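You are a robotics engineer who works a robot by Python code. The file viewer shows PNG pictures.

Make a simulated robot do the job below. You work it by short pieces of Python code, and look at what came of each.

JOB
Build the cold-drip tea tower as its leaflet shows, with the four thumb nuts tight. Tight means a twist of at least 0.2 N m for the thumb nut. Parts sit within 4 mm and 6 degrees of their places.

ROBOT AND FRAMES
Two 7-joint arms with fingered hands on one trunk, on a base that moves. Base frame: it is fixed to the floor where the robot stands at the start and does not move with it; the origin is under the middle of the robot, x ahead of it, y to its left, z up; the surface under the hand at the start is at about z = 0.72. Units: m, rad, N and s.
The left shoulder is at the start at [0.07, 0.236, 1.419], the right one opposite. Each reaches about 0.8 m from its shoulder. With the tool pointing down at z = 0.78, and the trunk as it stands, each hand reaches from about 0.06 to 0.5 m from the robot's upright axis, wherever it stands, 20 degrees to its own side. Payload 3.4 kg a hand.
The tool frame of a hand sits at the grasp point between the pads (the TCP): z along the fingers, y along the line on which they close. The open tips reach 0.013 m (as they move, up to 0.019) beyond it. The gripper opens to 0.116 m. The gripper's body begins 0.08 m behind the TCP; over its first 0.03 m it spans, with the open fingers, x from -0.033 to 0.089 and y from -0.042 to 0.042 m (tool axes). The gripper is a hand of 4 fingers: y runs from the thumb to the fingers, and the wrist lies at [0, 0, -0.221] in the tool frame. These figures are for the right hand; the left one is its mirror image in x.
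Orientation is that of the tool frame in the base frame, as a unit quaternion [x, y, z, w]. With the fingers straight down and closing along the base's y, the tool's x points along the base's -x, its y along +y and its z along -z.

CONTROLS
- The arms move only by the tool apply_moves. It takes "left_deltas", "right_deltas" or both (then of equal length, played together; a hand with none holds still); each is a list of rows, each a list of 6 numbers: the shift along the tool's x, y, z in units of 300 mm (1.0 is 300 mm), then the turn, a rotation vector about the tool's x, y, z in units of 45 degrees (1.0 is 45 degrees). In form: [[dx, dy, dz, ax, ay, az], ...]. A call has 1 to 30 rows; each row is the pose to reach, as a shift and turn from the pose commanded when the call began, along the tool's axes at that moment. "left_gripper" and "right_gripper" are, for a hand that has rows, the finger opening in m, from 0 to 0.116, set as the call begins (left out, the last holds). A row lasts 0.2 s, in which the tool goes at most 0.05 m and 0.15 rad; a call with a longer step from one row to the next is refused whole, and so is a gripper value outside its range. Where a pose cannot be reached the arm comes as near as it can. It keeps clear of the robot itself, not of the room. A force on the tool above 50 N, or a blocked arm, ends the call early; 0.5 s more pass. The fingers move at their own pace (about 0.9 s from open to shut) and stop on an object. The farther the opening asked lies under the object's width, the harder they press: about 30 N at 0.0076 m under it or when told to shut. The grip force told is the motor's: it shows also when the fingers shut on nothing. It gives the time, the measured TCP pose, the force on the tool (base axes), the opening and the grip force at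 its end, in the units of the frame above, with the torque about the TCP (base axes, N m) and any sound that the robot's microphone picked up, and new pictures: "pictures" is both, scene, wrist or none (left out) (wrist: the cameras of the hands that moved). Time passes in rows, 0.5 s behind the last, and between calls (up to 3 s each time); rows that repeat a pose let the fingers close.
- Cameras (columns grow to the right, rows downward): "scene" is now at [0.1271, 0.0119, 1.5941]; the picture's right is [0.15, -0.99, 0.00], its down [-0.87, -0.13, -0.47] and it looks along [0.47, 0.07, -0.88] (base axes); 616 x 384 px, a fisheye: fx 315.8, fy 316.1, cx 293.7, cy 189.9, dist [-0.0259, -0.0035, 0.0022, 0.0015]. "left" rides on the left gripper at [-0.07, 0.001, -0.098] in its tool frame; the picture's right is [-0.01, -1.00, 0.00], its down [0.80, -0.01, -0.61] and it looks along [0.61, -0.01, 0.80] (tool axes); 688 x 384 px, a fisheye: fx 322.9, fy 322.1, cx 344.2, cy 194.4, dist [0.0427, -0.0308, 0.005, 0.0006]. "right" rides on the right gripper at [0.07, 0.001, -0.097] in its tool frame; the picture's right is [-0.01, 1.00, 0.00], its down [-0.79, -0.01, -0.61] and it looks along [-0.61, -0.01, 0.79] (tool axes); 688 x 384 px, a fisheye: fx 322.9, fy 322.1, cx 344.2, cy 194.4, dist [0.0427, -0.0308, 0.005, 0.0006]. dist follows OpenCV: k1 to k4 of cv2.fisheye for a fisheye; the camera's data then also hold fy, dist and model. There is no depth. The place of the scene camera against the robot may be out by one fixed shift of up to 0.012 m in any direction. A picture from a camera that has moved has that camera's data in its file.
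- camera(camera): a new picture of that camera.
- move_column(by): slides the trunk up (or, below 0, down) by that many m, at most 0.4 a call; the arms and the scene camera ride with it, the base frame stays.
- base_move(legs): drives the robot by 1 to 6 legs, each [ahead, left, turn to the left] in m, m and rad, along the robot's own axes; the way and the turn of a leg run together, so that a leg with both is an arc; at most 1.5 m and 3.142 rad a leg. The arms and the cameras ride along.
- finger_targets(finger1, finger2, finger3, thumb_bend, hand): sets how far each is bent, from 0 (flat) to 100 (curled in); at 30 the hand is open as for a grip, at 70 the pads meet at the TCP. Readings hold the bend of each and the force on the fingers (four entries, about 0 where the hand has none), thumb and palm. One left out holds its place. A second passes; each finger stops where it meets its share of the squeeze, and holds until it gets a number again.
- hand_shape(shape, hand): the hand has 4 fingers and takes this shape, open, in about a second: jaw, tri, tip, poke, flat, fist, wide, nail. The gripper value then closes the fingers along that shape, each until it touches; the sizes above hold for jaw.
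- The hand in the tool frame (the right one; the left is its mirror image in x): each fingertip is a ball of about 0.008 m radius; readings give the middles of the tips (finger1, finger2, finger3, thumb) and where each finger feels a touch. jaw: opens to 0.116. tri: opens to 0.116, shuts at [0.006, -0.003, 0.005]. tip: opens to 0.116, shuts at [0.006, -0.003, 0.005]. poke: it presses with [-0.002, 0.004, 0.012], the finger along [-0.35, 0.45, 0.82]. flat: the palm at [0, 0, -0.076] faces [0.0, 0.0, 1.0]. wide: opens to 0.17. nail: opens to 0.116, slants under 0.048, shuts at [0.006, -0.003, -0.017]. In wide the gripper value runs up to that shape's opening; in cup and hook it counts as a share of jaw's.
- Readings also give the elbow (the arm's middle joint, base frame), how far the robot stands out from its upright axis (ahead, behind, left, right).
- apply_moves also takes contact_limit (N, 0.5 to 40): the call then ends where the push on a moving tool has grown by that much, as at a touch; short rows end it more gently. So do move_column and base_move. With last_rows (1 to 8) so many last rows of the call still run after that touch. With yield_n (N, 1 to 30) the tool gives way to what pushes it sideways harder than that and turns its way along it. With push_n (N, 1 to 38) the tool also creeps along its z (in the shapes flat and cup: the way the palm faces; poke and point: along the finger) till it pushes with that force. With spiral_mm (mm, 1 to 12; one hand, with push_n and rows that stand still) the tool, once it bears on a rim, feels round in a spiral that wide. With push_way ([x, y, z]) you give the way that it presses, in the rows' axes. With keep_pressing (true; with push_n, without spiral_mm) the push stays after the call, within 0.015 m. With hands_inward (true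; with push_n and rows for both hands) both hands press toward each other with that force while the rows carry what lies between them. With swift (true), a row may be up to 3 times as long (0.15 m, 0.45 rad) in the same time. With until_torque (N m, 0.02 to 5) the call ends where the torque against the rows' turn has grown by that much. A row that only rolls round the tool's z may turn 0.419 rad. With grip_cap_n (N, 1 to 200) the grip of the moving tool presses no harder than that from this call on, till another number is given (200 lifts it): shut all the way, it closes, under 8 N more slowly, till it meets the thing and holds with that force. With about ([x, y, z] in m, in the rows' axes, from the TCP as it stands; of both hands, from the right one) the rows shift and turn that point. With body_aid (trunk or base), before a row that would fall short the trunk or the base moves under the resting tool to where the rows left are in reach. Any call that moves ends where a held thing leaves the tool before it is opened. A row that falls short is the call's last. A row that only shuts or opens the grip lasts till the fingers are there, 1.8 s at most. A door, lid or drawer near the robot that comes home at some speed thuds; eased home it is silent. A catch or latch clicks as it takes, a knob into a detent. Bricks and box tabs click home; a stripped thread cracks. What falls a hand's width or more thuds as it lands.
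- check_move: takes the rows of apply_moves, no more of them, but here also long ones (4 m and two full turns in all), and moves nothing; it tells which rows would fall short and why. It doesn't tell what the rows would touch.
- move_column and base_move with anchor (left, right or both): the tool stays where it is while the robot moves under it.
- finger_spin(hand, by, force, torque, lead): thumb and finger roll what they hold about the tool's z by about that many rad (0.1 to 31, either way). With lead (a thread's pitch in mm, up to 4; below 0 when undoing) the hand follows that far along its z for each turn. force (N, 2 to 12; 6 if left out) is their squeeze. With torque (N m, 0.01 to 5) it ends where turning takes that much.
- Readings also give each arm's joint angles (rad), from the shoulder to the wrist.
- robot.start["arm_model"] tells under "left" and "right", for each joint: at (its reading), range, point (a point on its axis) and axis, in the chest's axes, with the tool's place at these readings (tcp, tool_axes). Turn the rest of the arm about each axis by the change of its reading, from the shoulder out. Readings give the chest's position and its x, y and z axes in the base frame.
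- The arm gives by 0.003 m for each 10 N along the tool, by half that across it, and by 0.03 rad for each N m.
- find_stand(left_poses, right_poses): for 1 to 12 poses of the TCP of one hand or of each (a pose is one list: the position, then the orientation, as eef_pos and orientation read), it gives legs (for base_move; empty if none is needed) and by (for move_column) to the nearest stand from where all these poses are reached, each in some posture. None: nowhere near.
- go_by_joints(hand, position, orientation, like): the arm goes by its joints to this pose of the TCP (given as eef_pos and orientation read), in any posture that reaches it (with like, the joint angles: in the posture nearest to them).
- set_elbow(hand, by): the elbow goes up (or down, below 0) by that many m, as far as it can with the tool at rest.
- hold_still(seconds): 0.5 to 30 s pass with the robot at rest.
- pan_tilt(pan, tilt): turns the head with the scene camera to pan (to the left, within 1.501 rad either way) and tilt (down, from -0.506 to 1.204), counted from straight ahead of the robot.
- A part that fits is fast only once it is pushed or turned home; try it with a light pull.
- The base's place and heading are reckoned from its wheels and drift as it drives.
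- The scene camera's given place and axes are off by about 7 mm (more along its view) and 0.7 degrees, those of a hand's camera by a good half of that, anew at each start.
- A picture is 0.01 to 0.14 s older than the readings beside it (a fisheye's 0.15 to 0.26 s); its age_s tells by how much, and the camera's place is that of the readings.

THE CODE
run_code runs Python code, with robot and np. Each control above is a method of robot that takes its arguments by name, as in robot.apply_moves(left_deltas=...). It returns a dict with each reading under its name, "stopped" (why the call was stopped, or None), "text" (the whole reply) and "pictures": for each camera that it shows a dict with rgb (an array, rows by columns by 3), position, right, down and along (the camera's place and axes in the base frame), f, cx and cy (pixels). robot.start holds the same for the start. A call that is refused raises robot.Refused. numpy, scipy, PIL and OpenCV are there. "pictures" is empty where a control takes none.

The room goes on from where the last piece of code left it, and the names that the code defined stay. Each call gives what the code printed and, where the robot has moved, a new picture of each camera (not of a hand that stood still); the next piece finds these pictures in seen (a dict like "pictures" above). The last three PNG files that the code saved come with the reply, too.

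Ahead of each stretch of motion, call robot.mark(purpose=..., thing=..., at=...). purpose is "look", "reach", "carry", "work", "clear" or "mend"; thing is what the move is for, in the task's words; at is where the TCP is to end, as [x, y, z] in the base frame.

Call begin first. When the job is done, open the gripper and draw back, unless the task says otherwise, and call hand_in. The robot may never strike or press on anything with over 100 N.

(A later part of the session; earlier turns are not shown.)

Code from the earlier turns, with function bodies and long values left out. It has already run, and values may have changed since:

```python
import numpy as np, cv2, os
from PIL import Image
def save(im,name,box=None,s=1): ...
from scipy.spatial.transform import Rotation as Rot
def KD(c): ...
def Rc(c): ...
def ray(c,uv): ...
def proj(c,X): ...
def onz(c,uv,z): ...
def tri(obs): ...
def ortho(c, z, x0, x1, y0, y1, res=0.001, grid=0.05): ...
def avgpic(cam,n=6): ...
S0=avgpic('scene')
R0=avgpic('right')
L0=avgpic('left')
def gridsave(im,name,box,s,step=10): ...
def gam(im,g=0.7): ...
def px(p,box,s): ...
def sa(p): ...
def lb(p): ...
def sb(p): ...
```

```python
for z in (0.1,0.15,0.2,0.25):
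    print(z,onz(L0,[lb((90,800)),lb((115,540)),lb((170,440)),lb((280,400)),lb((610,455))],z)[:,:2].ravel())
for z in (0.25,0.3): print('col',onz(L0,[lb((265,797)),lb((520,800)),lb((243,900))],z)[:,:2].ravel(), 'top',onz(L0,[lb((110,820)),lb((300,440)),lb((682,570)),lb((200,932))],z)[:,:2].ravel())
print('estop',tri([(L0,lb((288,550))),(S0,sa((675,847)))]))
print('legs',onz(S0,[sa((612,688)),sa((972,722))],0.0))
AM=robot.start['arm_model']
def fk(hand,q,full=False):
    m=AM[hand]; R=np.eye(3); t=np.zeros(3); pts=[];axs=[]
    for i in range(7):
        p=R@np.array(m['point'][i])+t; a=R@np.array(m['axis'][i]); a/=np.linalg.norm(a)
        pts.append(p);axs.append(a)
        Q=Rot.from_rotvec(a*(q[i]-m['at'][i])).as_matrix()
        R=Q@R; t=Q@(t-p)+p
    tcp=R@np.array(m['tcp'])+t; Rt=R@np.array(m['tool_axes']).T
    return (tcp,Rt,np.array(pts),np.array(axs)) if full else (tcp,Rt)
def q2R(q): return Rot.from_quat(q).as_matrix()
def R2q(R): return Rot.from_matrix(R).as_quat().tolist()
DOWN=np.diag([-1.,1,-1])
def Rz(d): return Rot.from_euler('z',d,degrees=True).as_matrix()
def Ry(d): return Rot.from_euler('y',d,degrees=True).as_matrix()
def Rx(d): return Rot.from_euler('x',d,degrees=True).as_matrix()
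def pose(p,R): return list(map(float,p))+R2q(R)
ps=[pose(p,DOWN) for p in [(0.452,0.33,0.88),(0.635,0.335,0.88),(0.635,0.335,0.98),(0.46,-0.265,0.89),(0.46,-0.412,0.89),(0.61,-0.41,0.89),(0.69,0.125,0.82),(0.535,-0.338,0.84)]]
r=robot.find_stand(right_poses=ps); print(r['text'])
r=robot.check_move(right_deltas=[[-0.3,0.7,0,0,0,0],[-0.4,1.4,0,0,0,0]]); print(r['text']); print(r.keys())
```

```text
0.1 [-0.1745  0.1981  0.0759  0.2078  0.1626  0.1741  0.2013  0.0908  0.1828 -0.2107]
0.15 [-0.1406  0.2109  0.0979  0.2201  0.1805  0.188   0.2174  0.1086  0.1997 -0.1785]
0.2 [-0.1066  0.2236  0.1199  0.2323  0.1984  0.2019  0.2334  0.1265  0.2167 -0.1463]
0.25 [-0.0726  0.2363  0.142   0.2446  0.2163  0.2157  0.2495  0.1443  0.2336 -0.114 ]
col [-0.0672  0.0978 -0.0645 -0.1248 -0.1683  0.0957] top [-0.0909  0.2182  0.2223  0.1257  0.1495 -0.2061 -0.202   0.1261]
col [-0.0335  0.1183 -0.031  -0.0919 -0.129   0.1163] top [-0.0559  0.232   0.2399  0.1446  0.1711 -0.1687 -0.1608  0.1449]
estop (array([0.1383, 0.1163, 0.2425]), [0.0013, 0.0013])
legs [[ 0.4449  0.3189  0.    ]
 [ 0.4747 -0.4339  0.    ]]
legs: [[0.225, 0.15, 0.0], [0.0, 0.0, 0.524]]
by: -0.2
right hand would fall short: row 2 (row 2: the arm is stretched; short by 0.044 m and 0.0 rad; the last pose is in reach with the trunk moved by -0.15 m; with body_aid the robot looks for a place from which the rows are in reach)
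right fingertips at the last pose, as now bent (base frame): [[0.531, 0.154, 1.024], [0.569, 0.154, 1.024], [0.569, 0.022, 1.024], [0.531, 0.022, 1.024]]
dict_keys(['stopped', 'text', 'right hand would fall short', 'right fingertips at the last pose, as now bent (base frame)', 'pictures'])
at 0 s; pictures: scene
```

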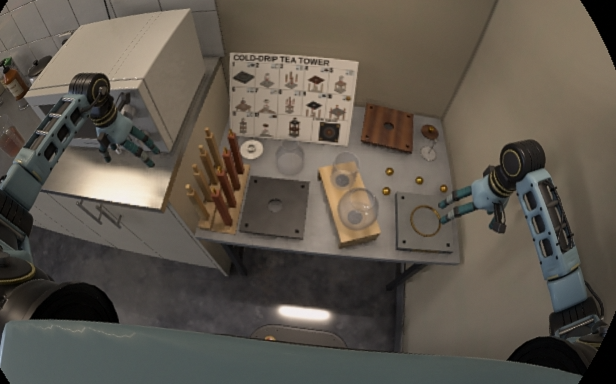

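```python
from scipy.spatial.transform import Slerp
ST=dict(robot.start)
def upd(r):
    for k,v in r.items():
        if k not in('pictures','text'): ST[k]=v
    return r
def cur(h='right'): return np.array(ST[h+'_eef_pos'],float),q2R(ST[h+'_orientation'])
def rep(r,h='right'):
    p,R=cur(h)
    print('stopped',r.get('stopped'),'| p',p,'rv',np.degrees(Rot.from_matrix(R@DOWN.T).as_rotvec()).round(1),'F',ST[h+'_wrist_force'],'T',ST[h+'_ft_torque'],'gap',ST[h+'_finger_gap'],'grip',ST[h+'_grip_force'],'elbow',ST[h+'_elbow'],'t',ST['clock'])
def torows(poses,h):
    p0,R0_=cur(h)
    return [list(map(float,np.r_[R0_.T@(p-p0)/0.3,Rot.from_matrix(R0_.T@R).as_rotvec()/(np.pi/4)])) for p,R in poses]
def plan(wps,h='right',v=0.042,w=0.13,rad=0.05,n=None,acc=0.5):
    p0,R0_=cur(h); Ps=[p0];Rs=[R0_]
    for wp in wps:
        if isinstance(wp,tuple) and len(wp)==2: Ps.append(np.array(wp[0],float));Rs.append(wp[1])
        else: Ps.append(np.array(wp,float));Rs.append(Rs[-1])
    sl=Slerp(np.arange(len(Rs)),Rot.from_matrix(np.array(Rs)))
    K=len(Ps)-1; L=[np.linalg.norm(Ps[i+1]-Ps[i]) for i in range(K)]
    us=np.linspace(0,K,400*K+1)
    X=np.stack([np.interp(us,np.arange(K+1),np.array(Ps)[:,j]) for j in range(3)],1)
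    for i in range(1,K):
        if L[i-1]<1e-6 or L[i]<1e-6: continue
        rr=rad[i-1] if hasattr(rad,'__len__') else rad
        a=min(rr/L[i-1],0.5);b=min(rr/L[i],0.5)
        if a<=0: continue
        A=Ps[i]+(Ps[i-1]-Ps[i])*a;B=Ps[i]+(Ps[i+1]-Ps[i])*b
        m=(us>=i-a)&(us<=i+b); t=np.where(us[m]<i,(us[m]-i+a)/a*0.5,0.5+(us[m]-i)/b*0.5)[:,None]
        X[m]=(1-t)**2*A+2*t*(1-t)*Ps[i]+t*t*B
    RR=sl(us); dth=(RR[:-1].inv()*RR[1:]).magnitude()
    s=np.r_[0,np.cumsum(np.maximum(np.linalg.norm(np.diff(X,axis=0),axis=1)/v,dth/w)+1e-9)]
    N=1
    while True:
        k=np.arange(N); st=np.minimum(1,np.minimum((k+1)*acc*0.8,(N-k)*acc*0.6))
        if st.sum()>=s[-1] and (n is None or N>=n): break
        N+=1
    ss=np.cumsum(st)/st.sum()*s[-1]; uu=np.clip(np.interp(ss,s,us),0,K)
    return [(np.array([np.interp(u,us,X[:,j]) for j in range(3)]),sl(u).as_matrix()) for u in uu]
def chk(poses,h='right'):
    rows=torows(poses,h)
    if len(rows)>30: rows=[rows[int(i)] for i in np.linspace(0,len(rows)-1,30)]
    t=robot.check_move(**{h+'_deltas':rows})['text'].split('\n')[0]
    return t
def go(wps,h='right',grip=None,v=0.042,w=0.13,rad=0.05,n=None,check=True,hold=0,**kw):
    poses=plan(wps,h,v,w,rad,n); poses+= [poses[-1]]*hold
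    if check:
        t=chk(poses,h)
        if 'fall short: row' in t: raise RuntimeError(t)
    while poses:
        k=len(poses) if len(poses)<=30 else min(30,(len(poses)+1)//2)
        a={h+'_deltas':torows(poses[:k],h)}; poses=poses[k:]
        if grip is not None: a[h+'_gripper']=grip; grip=None
        r=upd(robot.apply_moves(**a,**kw))
        if r['stopped']: break
    rep(r,h); return r
print(chk(plan([(0.20,0.40,1.15)],'left'),'left'))
robot.mark(purpose='look',thing='leaflet',at=[0.70,0.05,0.97])
r=go([(0.20,0.40,1.15)],'left')
r=upd(robot.base_move(legs=[[0.183,0.132,0.35]])); print(r['text'])
```

```text
left hand would fall short: row 9, 10 (row 9: joint 4 at its end (1 is at the shoulder); short by 0.016 m and 0.0 rad; the last pose is in reach with the trunk moved by -0.2 m; with body_aid the robot looks for a place from which the rows are in reach)
Traceback (most recent call last):
  File "code6", line 60, in <module>
    r=go([(0.20,0.40,1.15)],'left')
  File "code6", line 50, in go
    if 'fall short: row' in t: raise RuntimeError(t)
                               ^^^^^^^^^^^^^^^^^^^^^
RuntimeError: left hand would fall short: row 9, 10 (row 9: joint 4 at its end (1 is at the shoulder); short by 0.016 m and 0.0 rad; the last pose is in reach with the trunk moved by -0.2 m; with body_aid the robot looks for a place from which the rows are in reach)
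at 0 s; pictures: scene
```

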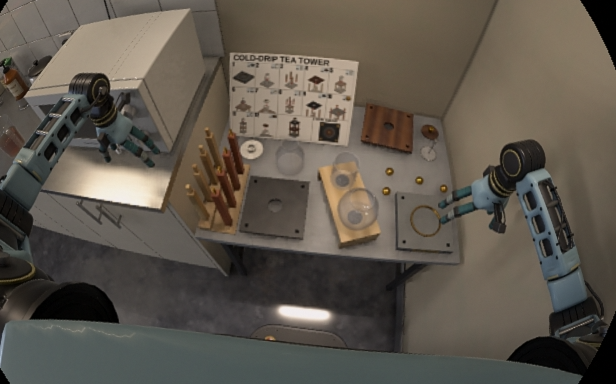

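```python
robot.mark(purpose='look',thing='leaflet',at=[0.70,0.05,0.97])
r=go([(0.21,0.42,1.07)],'left')
r=upd(robot.base_move(legs=[[0.183,0.132,0.35]])); print(r['text'])
```

```text
stopped None | p [0.2067 0.4181 1.0692] rv [0.  0.1 0. ] F [-0.1, -1.2, -0.1] T [0.01, -0.03, -0.01] gap 0.1161 grip 0.1 elbow [0.0744, 0.4683, 1.5622] t 3.3
clock: 5.8
left_eef_pos: [0.2013, 0.624, 1.0701]
left_orientation: [-0.177, 0.984, 0.0, -0.001]
left_wrist_force: [-0.7, -0.5, -0.1]
left_ft_torque: [0.03, 0.04, 0.03]
left_finger_gap: 0.1161
left_grip_force: 0.0
left_shape: jaw
left_bend: [30.0, 30.0, 30.0, 30.0]
left_finger forces: [0.0, 0.1, 0.1, 0.0, 0.0, 0.0]
left_fingertips: [[-0.0189, 0.0659, 0.0049], [0.0191, 0.0656, 0.0046], [0.0192, -0.0662, 0.0051], [-0.0186, -0.0665, 0.0057]]
left_joint angles: [0.061, 2.21, -1.042, 2.412, -1.778, 0.487, -0.991]
left_elbow: [0.0631, 0.6286, 1.5623]
right_eef_pos: [0.6728, -0.0026, 1.0291]
right_orientation: [-0.177, 0.984, -0.001, -0.002]
right_wrist_force: [0.7, 0.0, 0.2]
right_ft_torque: [0.02, 0.04, 0.02]
right_finger_gap: 0.1161
right_grip_force: 0.1
right_shape: jaw
right_bend: [30.0, 30.0, 30.0, 30.0]
right_finger forces: [0.0, 0.0, 0.0, 0.0, 0.0, 0.1]
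right_fingertips: [[0.0187, 0.0663, 0.0043], [-0.0191, 0.0659, 0.0045], [-0.0188, -0.0654, 0.005], [0.0188, -0.0665, 0.0053]]
right_joint angles: [0.223, 0.798, -0.328, 1.78, 0.829, -1.698, -1.189]
right_elbow: [0.4328, -0.1922, 1.2333]
trunk travel left (down, up): [-0.926, 0.014]
robot x, y, heading: [0.1519, 0.1606, 0.354]
stands out: [0.477, 0.263, 0.537, 0.501]
chest position: [0.1534, 0.1597, 1.4195]
chest axes: [[0.9375, 0.3479, -0.0006], [-0.3479, 0.9375, 0.0004], [0.0007, -0.0002, 1.0]]
head pan, tilt: [0.152, 1.075]
at 6 s; pictures: scene, right, left
```

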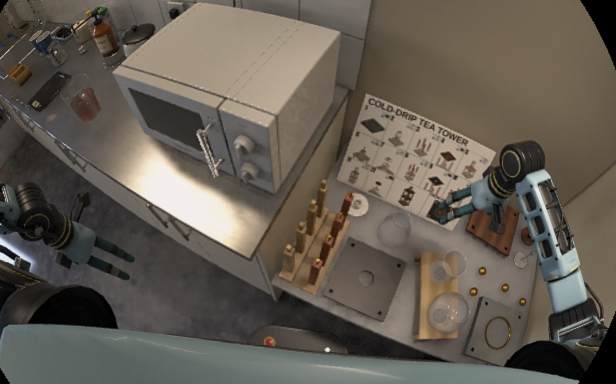

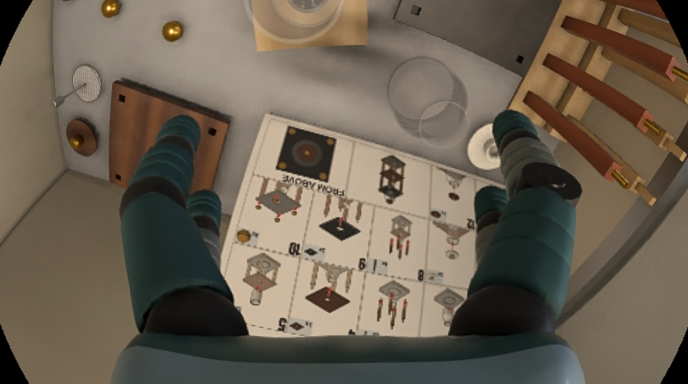

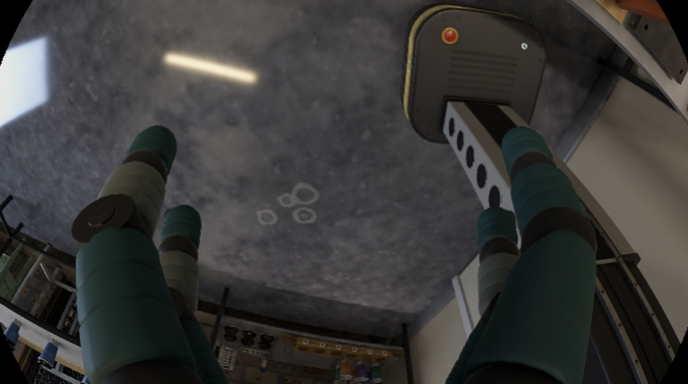

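```python
R1=avgpic('right'); S1=avgpic('scene')
def planeview(c,O,U,V,w,h,res):
    us=np.arange(0,w,res);vs=np.arange(0,h,res); A,B=np.meshgrid(us,vs)
    X=np.array(O)+A.reshape(-1,1)*U+B.reshape(-1,1)*V
    uv=proj(c,X).reshape(A.shape+(2,)).astype(np.float32)
    return cv2.remap(np.ascontiguousarray(c['rgb']),uv[...,0],uv[...,1],cv2.INTER_LANCZOS4)
TL=np.array([0.9257,0.3447,0.9798]);BL=np.array([0.7776,0.3392,0.7256])
LV=(BL-TL)/np.linalg.norm(BL-TL); LU=np.array([0.028,-1,0.]);LU/=np.linalg.norm(LU)
save(gam(planeview(R1,TL-0.02*LU-0.02*LV,LU,LV,0.46,0.34,0.0003)),'a.png')
save(gam(R1['rgb'][::-1,::-1]),'b.png',(0,170,688,384),2.3)
```

```text
at 6 s; pictures: a.png, b.png
```

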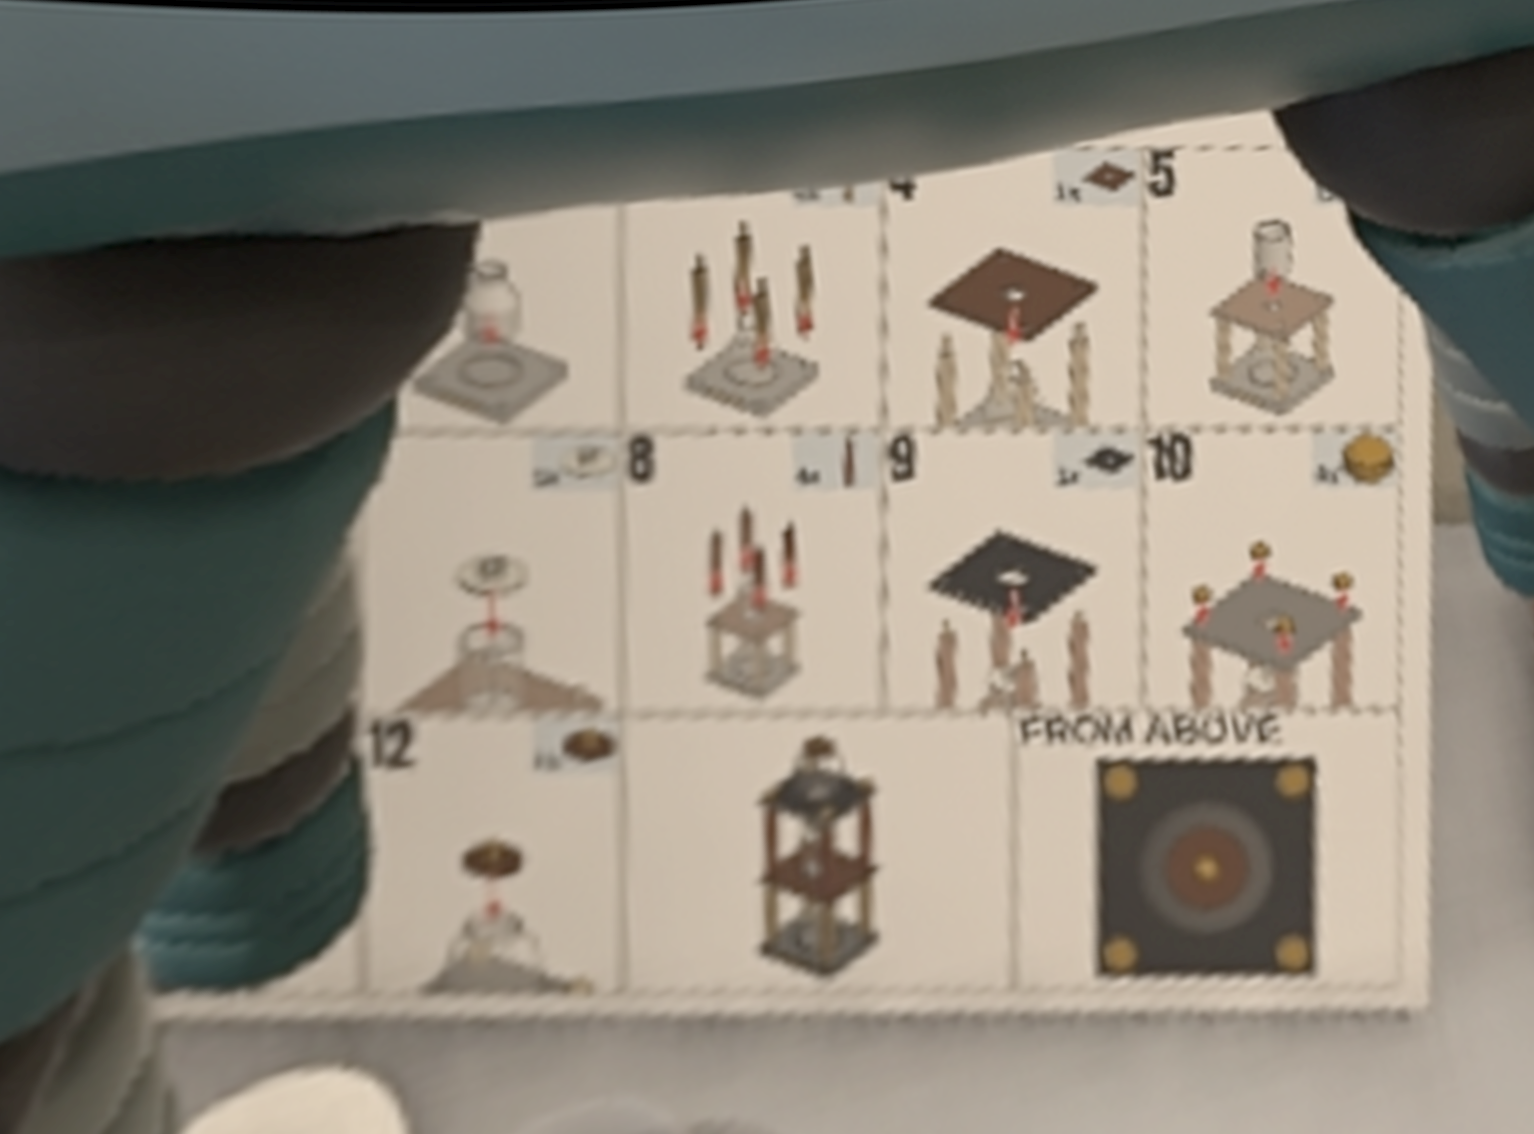

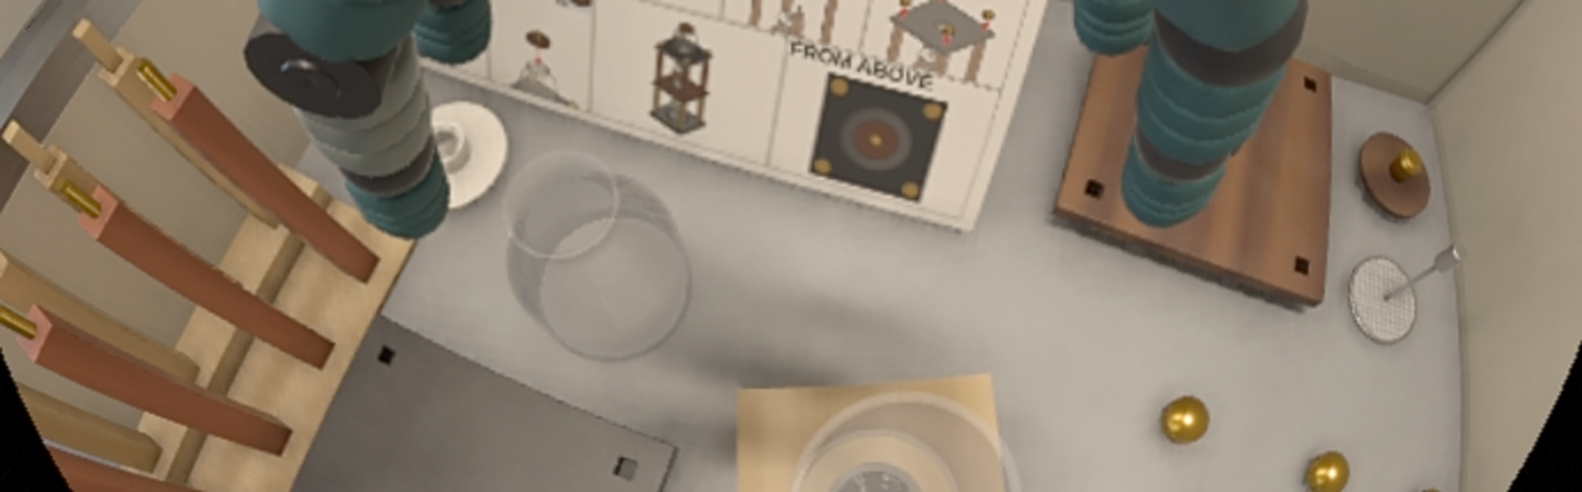

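```python
robot.mark(purpose='look',thing='leaflet and parts',at=[0.673,-0.003,1.03])
r=upd(robot.move_column(by=-0.18,anchor='right')); rep(r); rep(r,'left')
r=upd(robot.pan_tilt(pan=-0.5,tilt=1.0))
S2=avgpic('scene'); R2=avgpic('right')
print({k:v for k,v in S2.items() if k!='rgb'}); print(ST['right_joint angles'],ST['chest position'])
gridsave(gam(S2['rgb']),'a.png',(0,0,616,384),2.5,20)
```

```text
stopped None | p [ 0.6733 -0.0006  1.0287] rv [-0.1  0.2 20.4] F [-0.1, 0.4, 0.2] T [0.0, 0.02, -0.01] gap 0.1161 grip 0.1 elbow [0.4842, -0.2121, 1.1308] t 9.1
stopped None | p [0.2016 0.6248 0.8908] rv [ 0.   0.1 20.4] F [0.9, -1.0, 0.3] T [-0.02, 0.03, -0.01] gap 0.1161 grip 0.0 elbow [0.0576, 0.6273, 1.3818] t 9.1
{'position': array([0.2821, 0.1666, 1.4205]), 'right': array([-0.1444, -0.9895,  0.0009]), 'down': array([-0.8336,  0.1212, -0.5389]), 'along': array([ 0.5332, -0.0786, -0.8424]), 'f': 315.8, 'cx': 293.7, 'cy': 189.9, 'fy': 316.1, 'dist': array([-0.0259, -0.0035,  0.0022,  0.0015]), 'model': 'fisheye', 'age_s': 0.201}
[0.634, 1.014, -0.389, 1.948, 1.244, -2.009, -0.986] [0.1558, 0.1607, 1.2387]
at 11 s; pictures: scene, left, a.png
```

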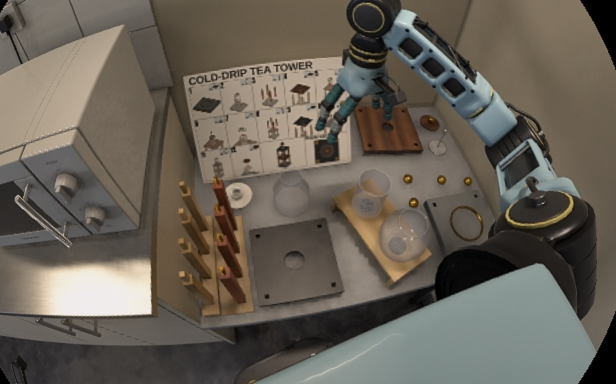

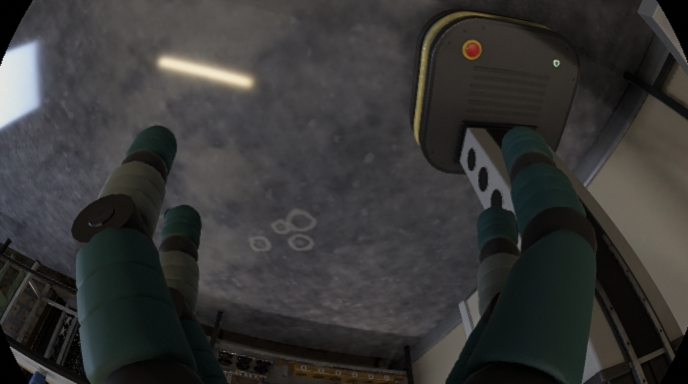

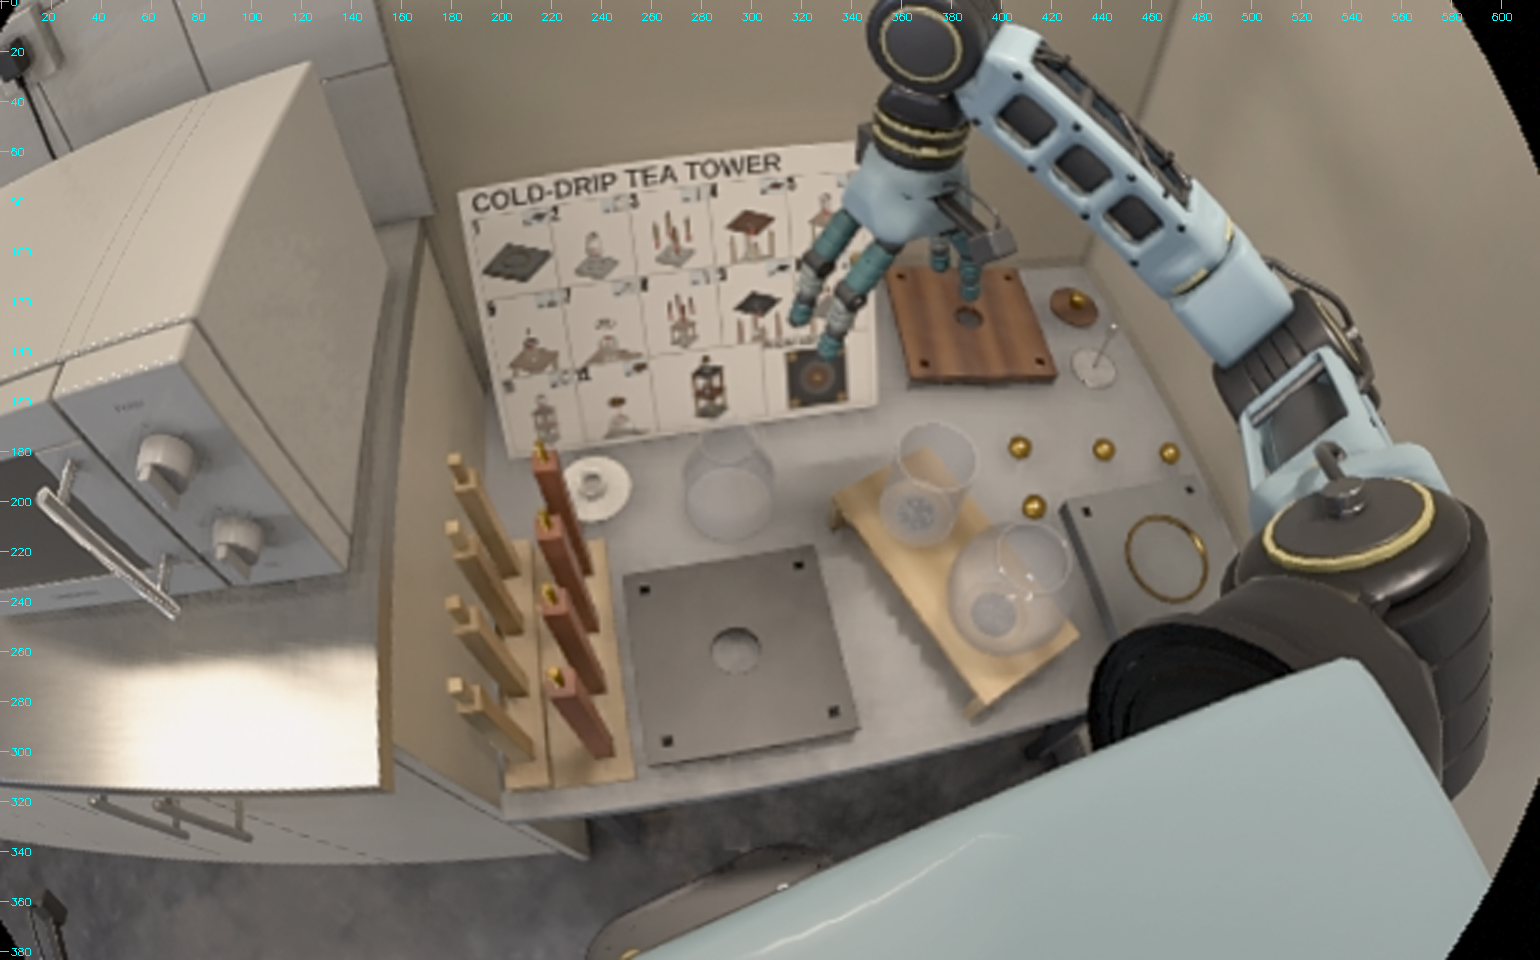

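```python
def enh(im,lo=1,hi=99.5):
    im=np.asarray(im).astype(float); a,b=np.percentile(im,lo),np.percentile(im,hi)
    return np.clip((im-a)/(b-a)*255,0,255).astype(np.uint8)
def circ(c,r,n=72,R=None):
    t=np.linspace(0,2*np.pi,n); X=np.stack([r*np.cos(t),r*np.sin(t),0*t],1)
    if R is not None: X=X@R.T
    return np.array(c)+X
def sq(c,h,yaw=0,R=None):
    X=np.array([[h,h,0],[-h,h,0],[-h,-h,0],[h,-h,0],[h,h,0]],float)
    X=np.concatenate([np.linspace(X[i],X[i+1],8) for i in range(4)])@Rz(yaw).T
    if R is not None: X=X@R.T
    return np.array(c)+X
def view(c,box,s,curves=(),pts=(),e=True,step=10):
    box=[int(round(b)) for b in box]; box=[max(0,box[0]),max(0,box[1]),min(c['rgb'].shape[1],box[2]),min(c['rgb'].shape[0],box[3])]
    im=c['rgb'][box[1]:box[3],box[0]:box[2]]
    im=enh(im) if e else gam(im)
    im=cv2.resize(im,None,fx=s,fy=s,interpolation=cv2.INTER_CUBIC).copy()
    T=lambda uv:(uv-np.array(box[:2])+0.5)*s-0.5
    cols=[(0,255,0),(255,0,255),(0,200,255),(255,60,60),(255,255,0)]
    for i,X in enumerate(curves):
        cv2.polylines(im,[(T(proj(c,X))*16).astype(np.int32)],False,cols[i%5],1,cv2.LINE_AA,4)
    for X in pts:
        cv2.drawMarker(im,tuple(int(round(a)) for a in T(proj(c,X))[0]),(255,0,0),cv2.MARKER_CROSS,9,1)
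    for u in range(int(np.ceil(box[0]/step)*step),box[2],step):
        x=int((u-box[0]+0.5)*s); cv2.line(im,(x,0),(x,8),(0,255,255),1); cv2.putText(im,str(u),(x-10,20),0,0.35,(0,255,255),1)
    for v in range(int(np.ceil(box[1]/step)*step),box[3],step):
        y=int((v-box[1]+0.5)*s); cv2.line(im,(0,y),(8,y),(0,255,255),1); cv2.putText(im,str(v),(10,y+4),0,0.35,(0,255,255),1)
    return im
def hcat(*ims):
    H=max(i.shape[0] for i in ims)
    return np.concatenate([np.pad(i,((0,H-i.shape[0]),(0,4),(0,0))) for i in ims],1)
def vcat(*ims):
    W=max(i.shape[1] for i in ims)
    return np.concatenate([np.pad(i,((0,4),(0,W-i.shape[1]),(0,0))) for i in ims],0)
cv=[circ((0.683,0.125,0.722),0.044),circ((0.683,0.125,0.84),0.027)]
save(hcat(view(R2,(370,40,490,160),6,cv),view(S2,(260,155,325,225),10,cv)),'a.png')
save(ortho(R2,0.72,0.55,0.95,-0.5,0.4,0.0006),'b.png')
save(ortho(S2,0.72,0.35,1.0,-0.5,0.4,0.0006),'c.png')
```

```text
at 11 s; pictures: a.png, b.png, c.png
```

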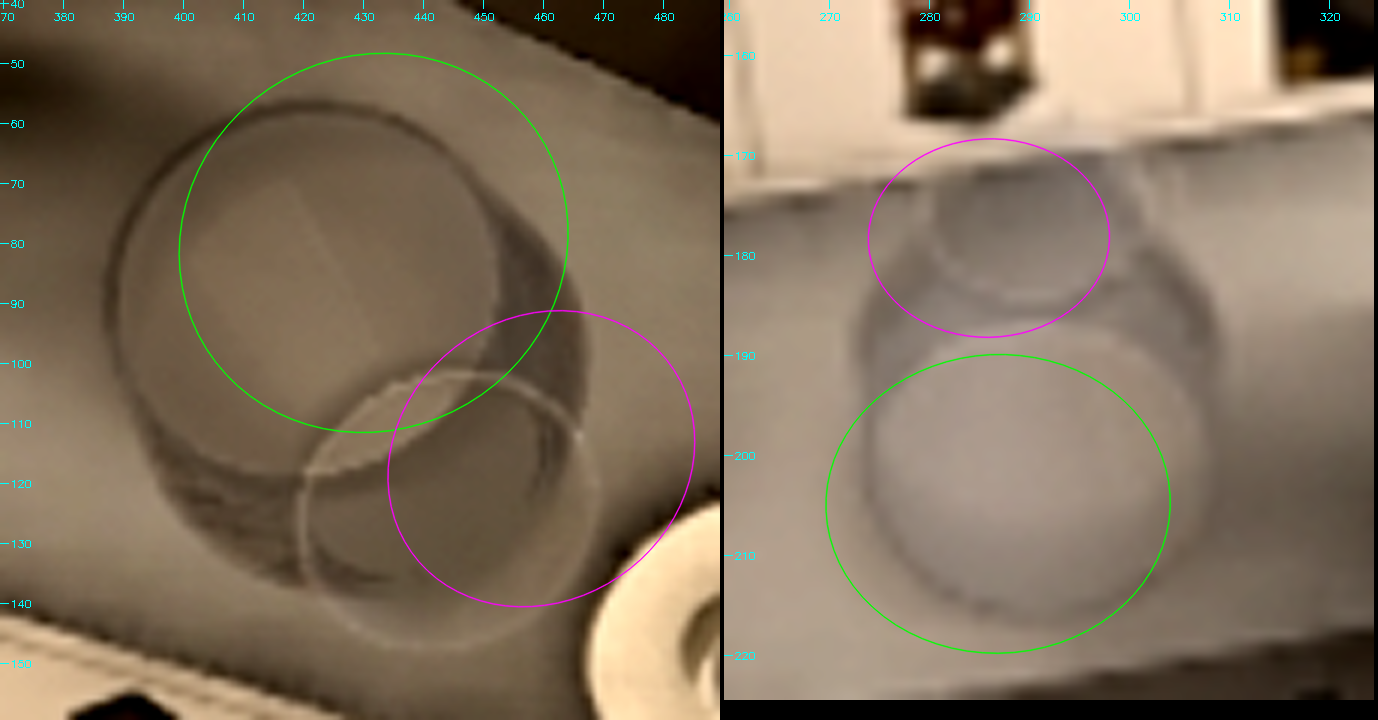

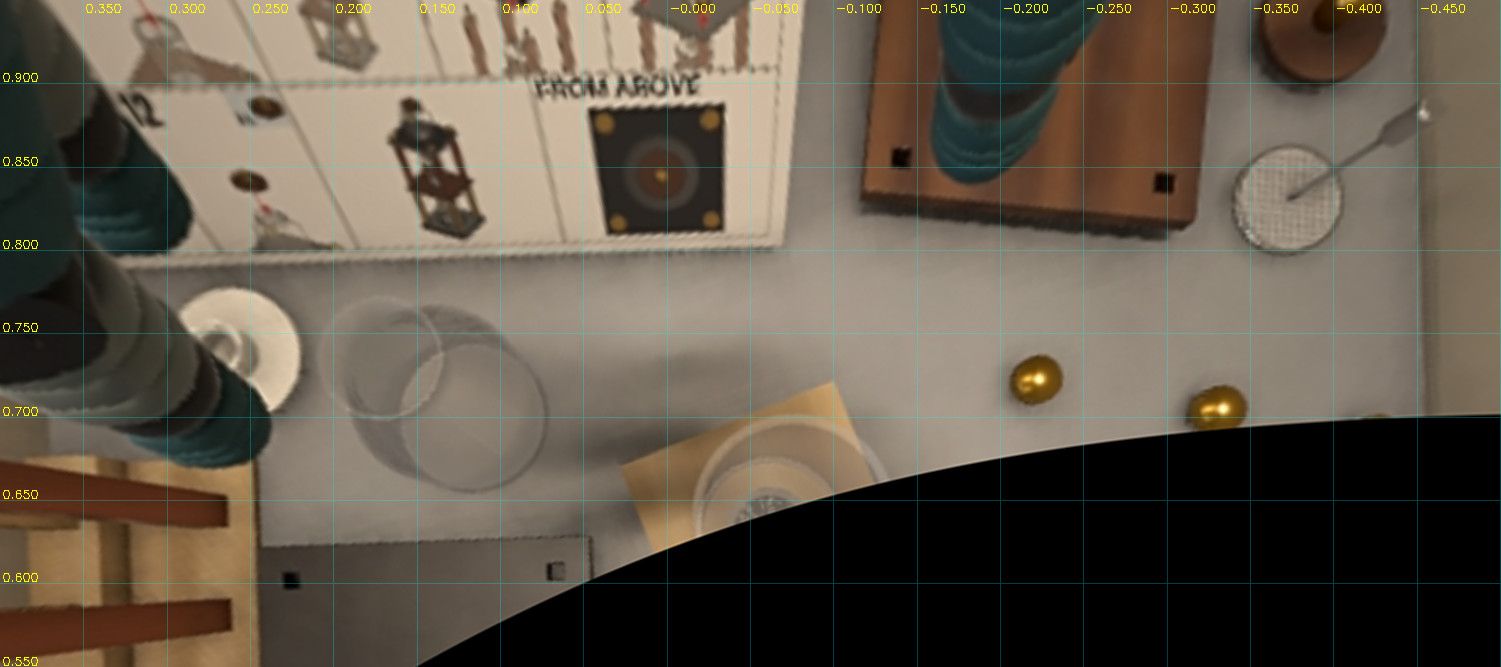

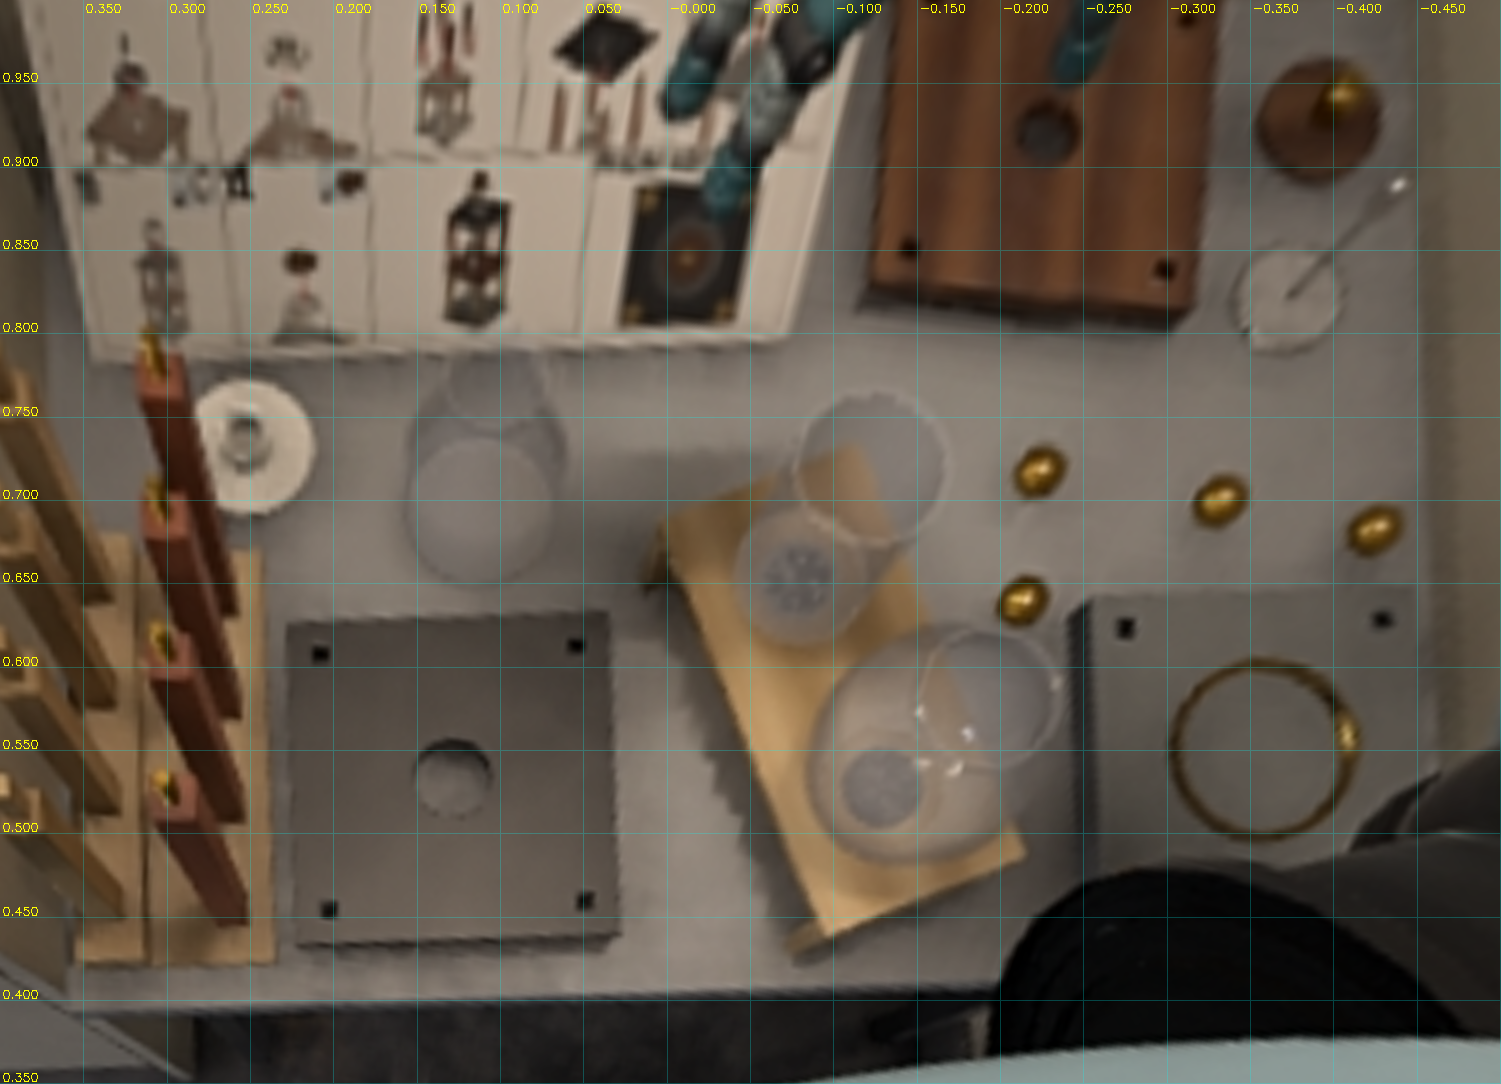

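```python
def Y(d): return Rz(d)@DOWN
LOG={'R0':R0,'R2':R2,'S0':S0,'S2':S2}
def shot(name,cam='right',n=4):
    c=avgpic(cam,n); c['tcp'],c['Rt']=cur('left' if cam=='left' else 'right'); c['q']=list(ST['right_joint angles']); LOG[name]=c; return c
R2['tcp'],R2['Rt']=cur()
robot.mark(purpose='reach',thing='carafe',at=[0.698,0.114,0.829])
r=go([((0.698,0.114,0.93),Y(35))],grip=0.08)
R3=shot('R3'); S3=shot('S3','scene')
save(gam(planeview(R3,TL+np.array([0.006,-0.002,0])-0.02*LU-0.02*LV,LU,LV,0.40,0.34,0.0003)),'a.png')
cv=[circ((0.699,0.115,0.721),0.044),circ((0.699,0.115,0.836),0.026)]
save(view(R3,(270,0,420,150),7,cv),'b.png')
print(ST['right_joint angles'],ST['right_fingertips'],ST['chest position'])
```

```text
stopped None | p [0.6984 0.1129 0.932 ] rv [ 0.1 -0.3 34.8] F [0.2, -0.4, 0.2] T [0.0, 0.03, 0.0] gap 0.0805 grip 0.0 elbow [0.5272, -0.1403, 1.113] t 12.9
[0.871, 0.768, -0.908, 1.677, 1.093, -1.733, -1.121] [[0.0195, 0.0479, 0.0046], [-0.019, 0.0484, 0.0045], [-0.0187, -0.0481, 0.0052], [0.0191, -0.0482, 0.0046]] [0.1543, 0.1608, 1.2392]
at 13 s; pictures: scene, right, a.png, b.png
```

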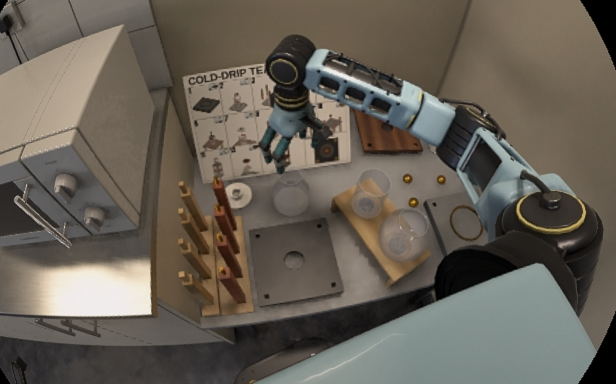

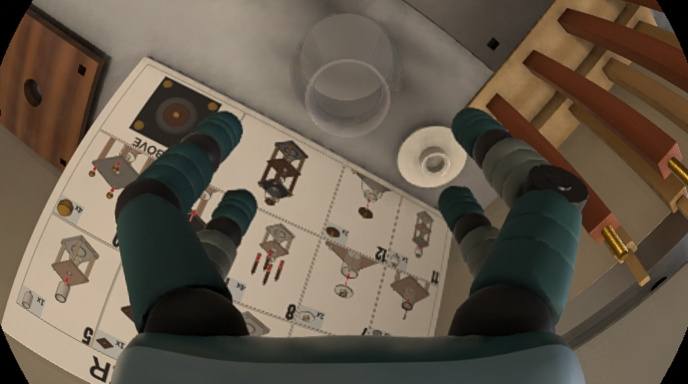

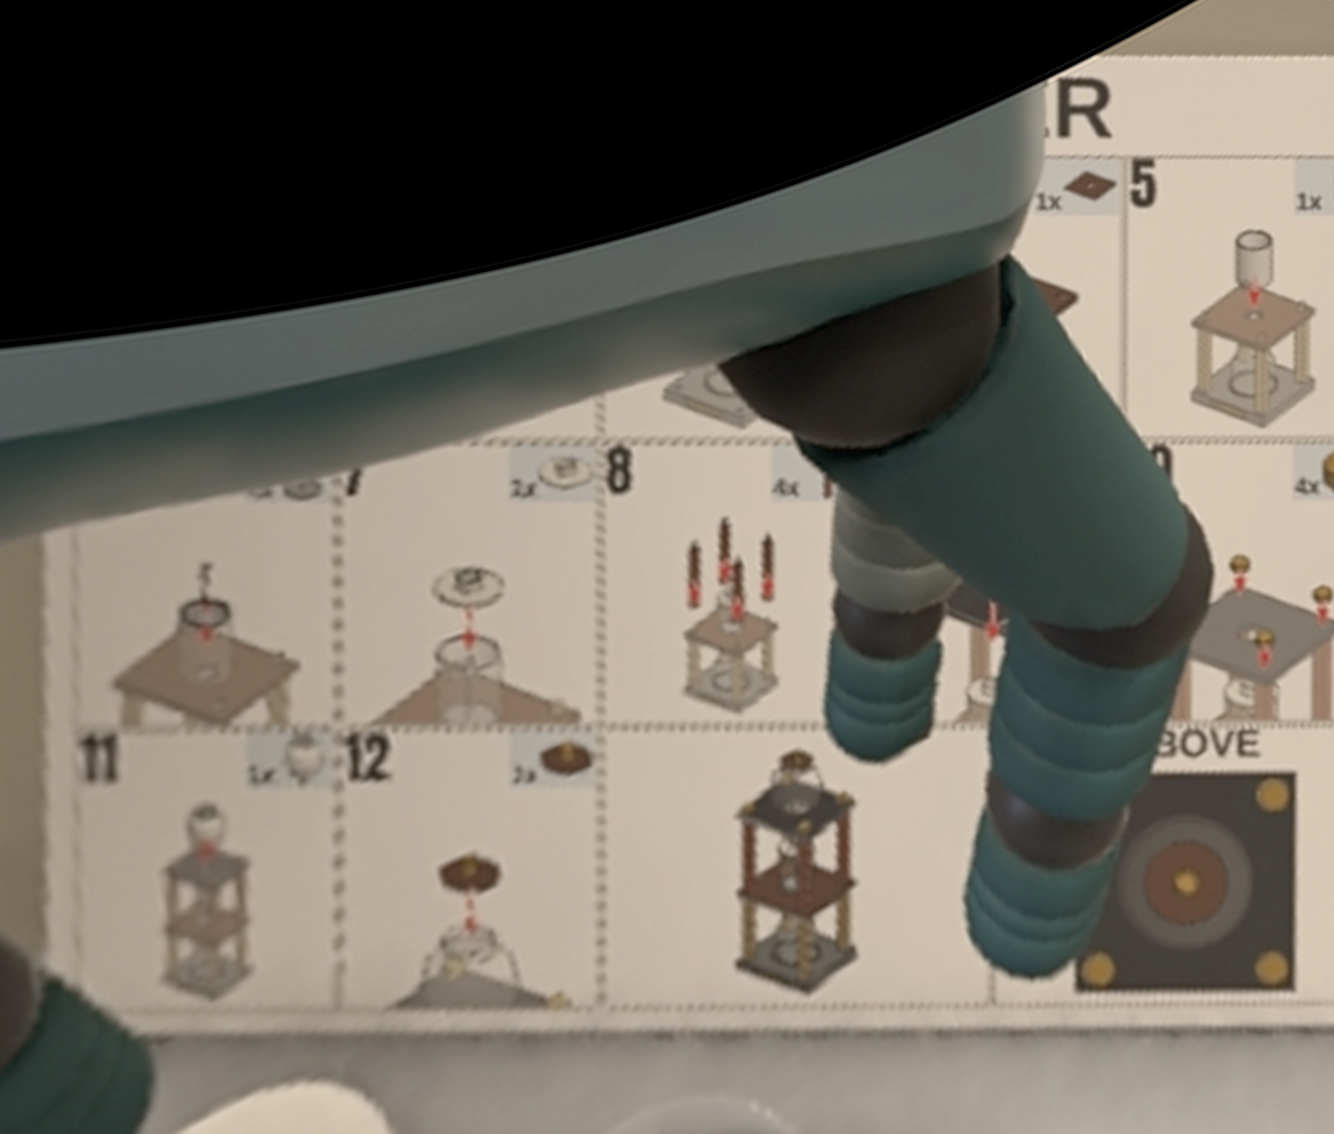

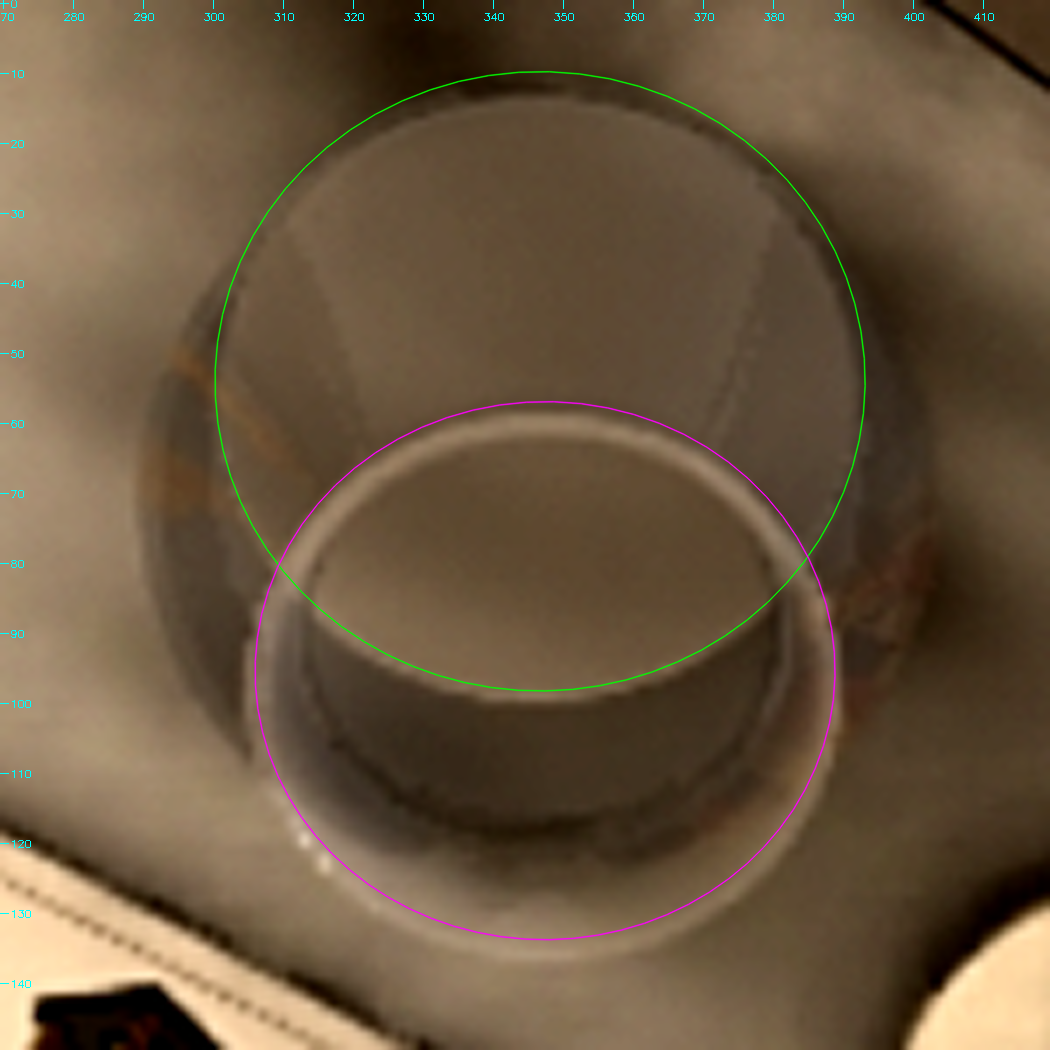

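```python
def camtool(c): return c['Rt'].T@(c['position']-c['tcp']), c['Rt'].T@Rc(c)
for n in ('R2','R3'): print(*camtool(LOG[n]))
def ball(c,X,r):
    d=np.array(X)-c['position']; D=np.linalg.norm(d); d/=D
    a=np.cross(d,[0.3,0.2,0.9]);a/=np.linalg.norm(a);b=np.cross(d,a)
    return circ(np.array(X)-d*r*r/D,r*np.sqrt(1-r*r/D/D),R=np.array([a,b,d]).T)
tips=np.array(ST['right_fingertips'])
cv=[ball(R3,R3['tcp']+R3['Rt']@t,0.008) for t in tips]
save(hcat(view(R3,(180,95,280,250),6,cv,e=False),view(R3,(420,95,520,250),6,cv,e=False)),'a.png')
save(hcat(view(R3,(385,110,480,200),6,e=False),view(R3,(0,0,130,180),5,e=False)),'b.png')
save(view(R3,(450,0,688,300),4,e=False),'c.png')
```

```text
[ 0.07    0.0009 -0.099 ] [[-0.0112 -0.7935 -0.6084]
 [ 0.9999 -0.0091 -0.0066]
 [-0.0004 -0.6085  0.7936]]
[ 0.0695  0.0005 -0.0973] [[-0.008  -0.7954 -0.606 ]
 [ 1.     -0.0045 -0.0073]
 [ 0.0031 -0.606   0.7954]]
at 13 s; pictures: a.png, b.png, c.png
```

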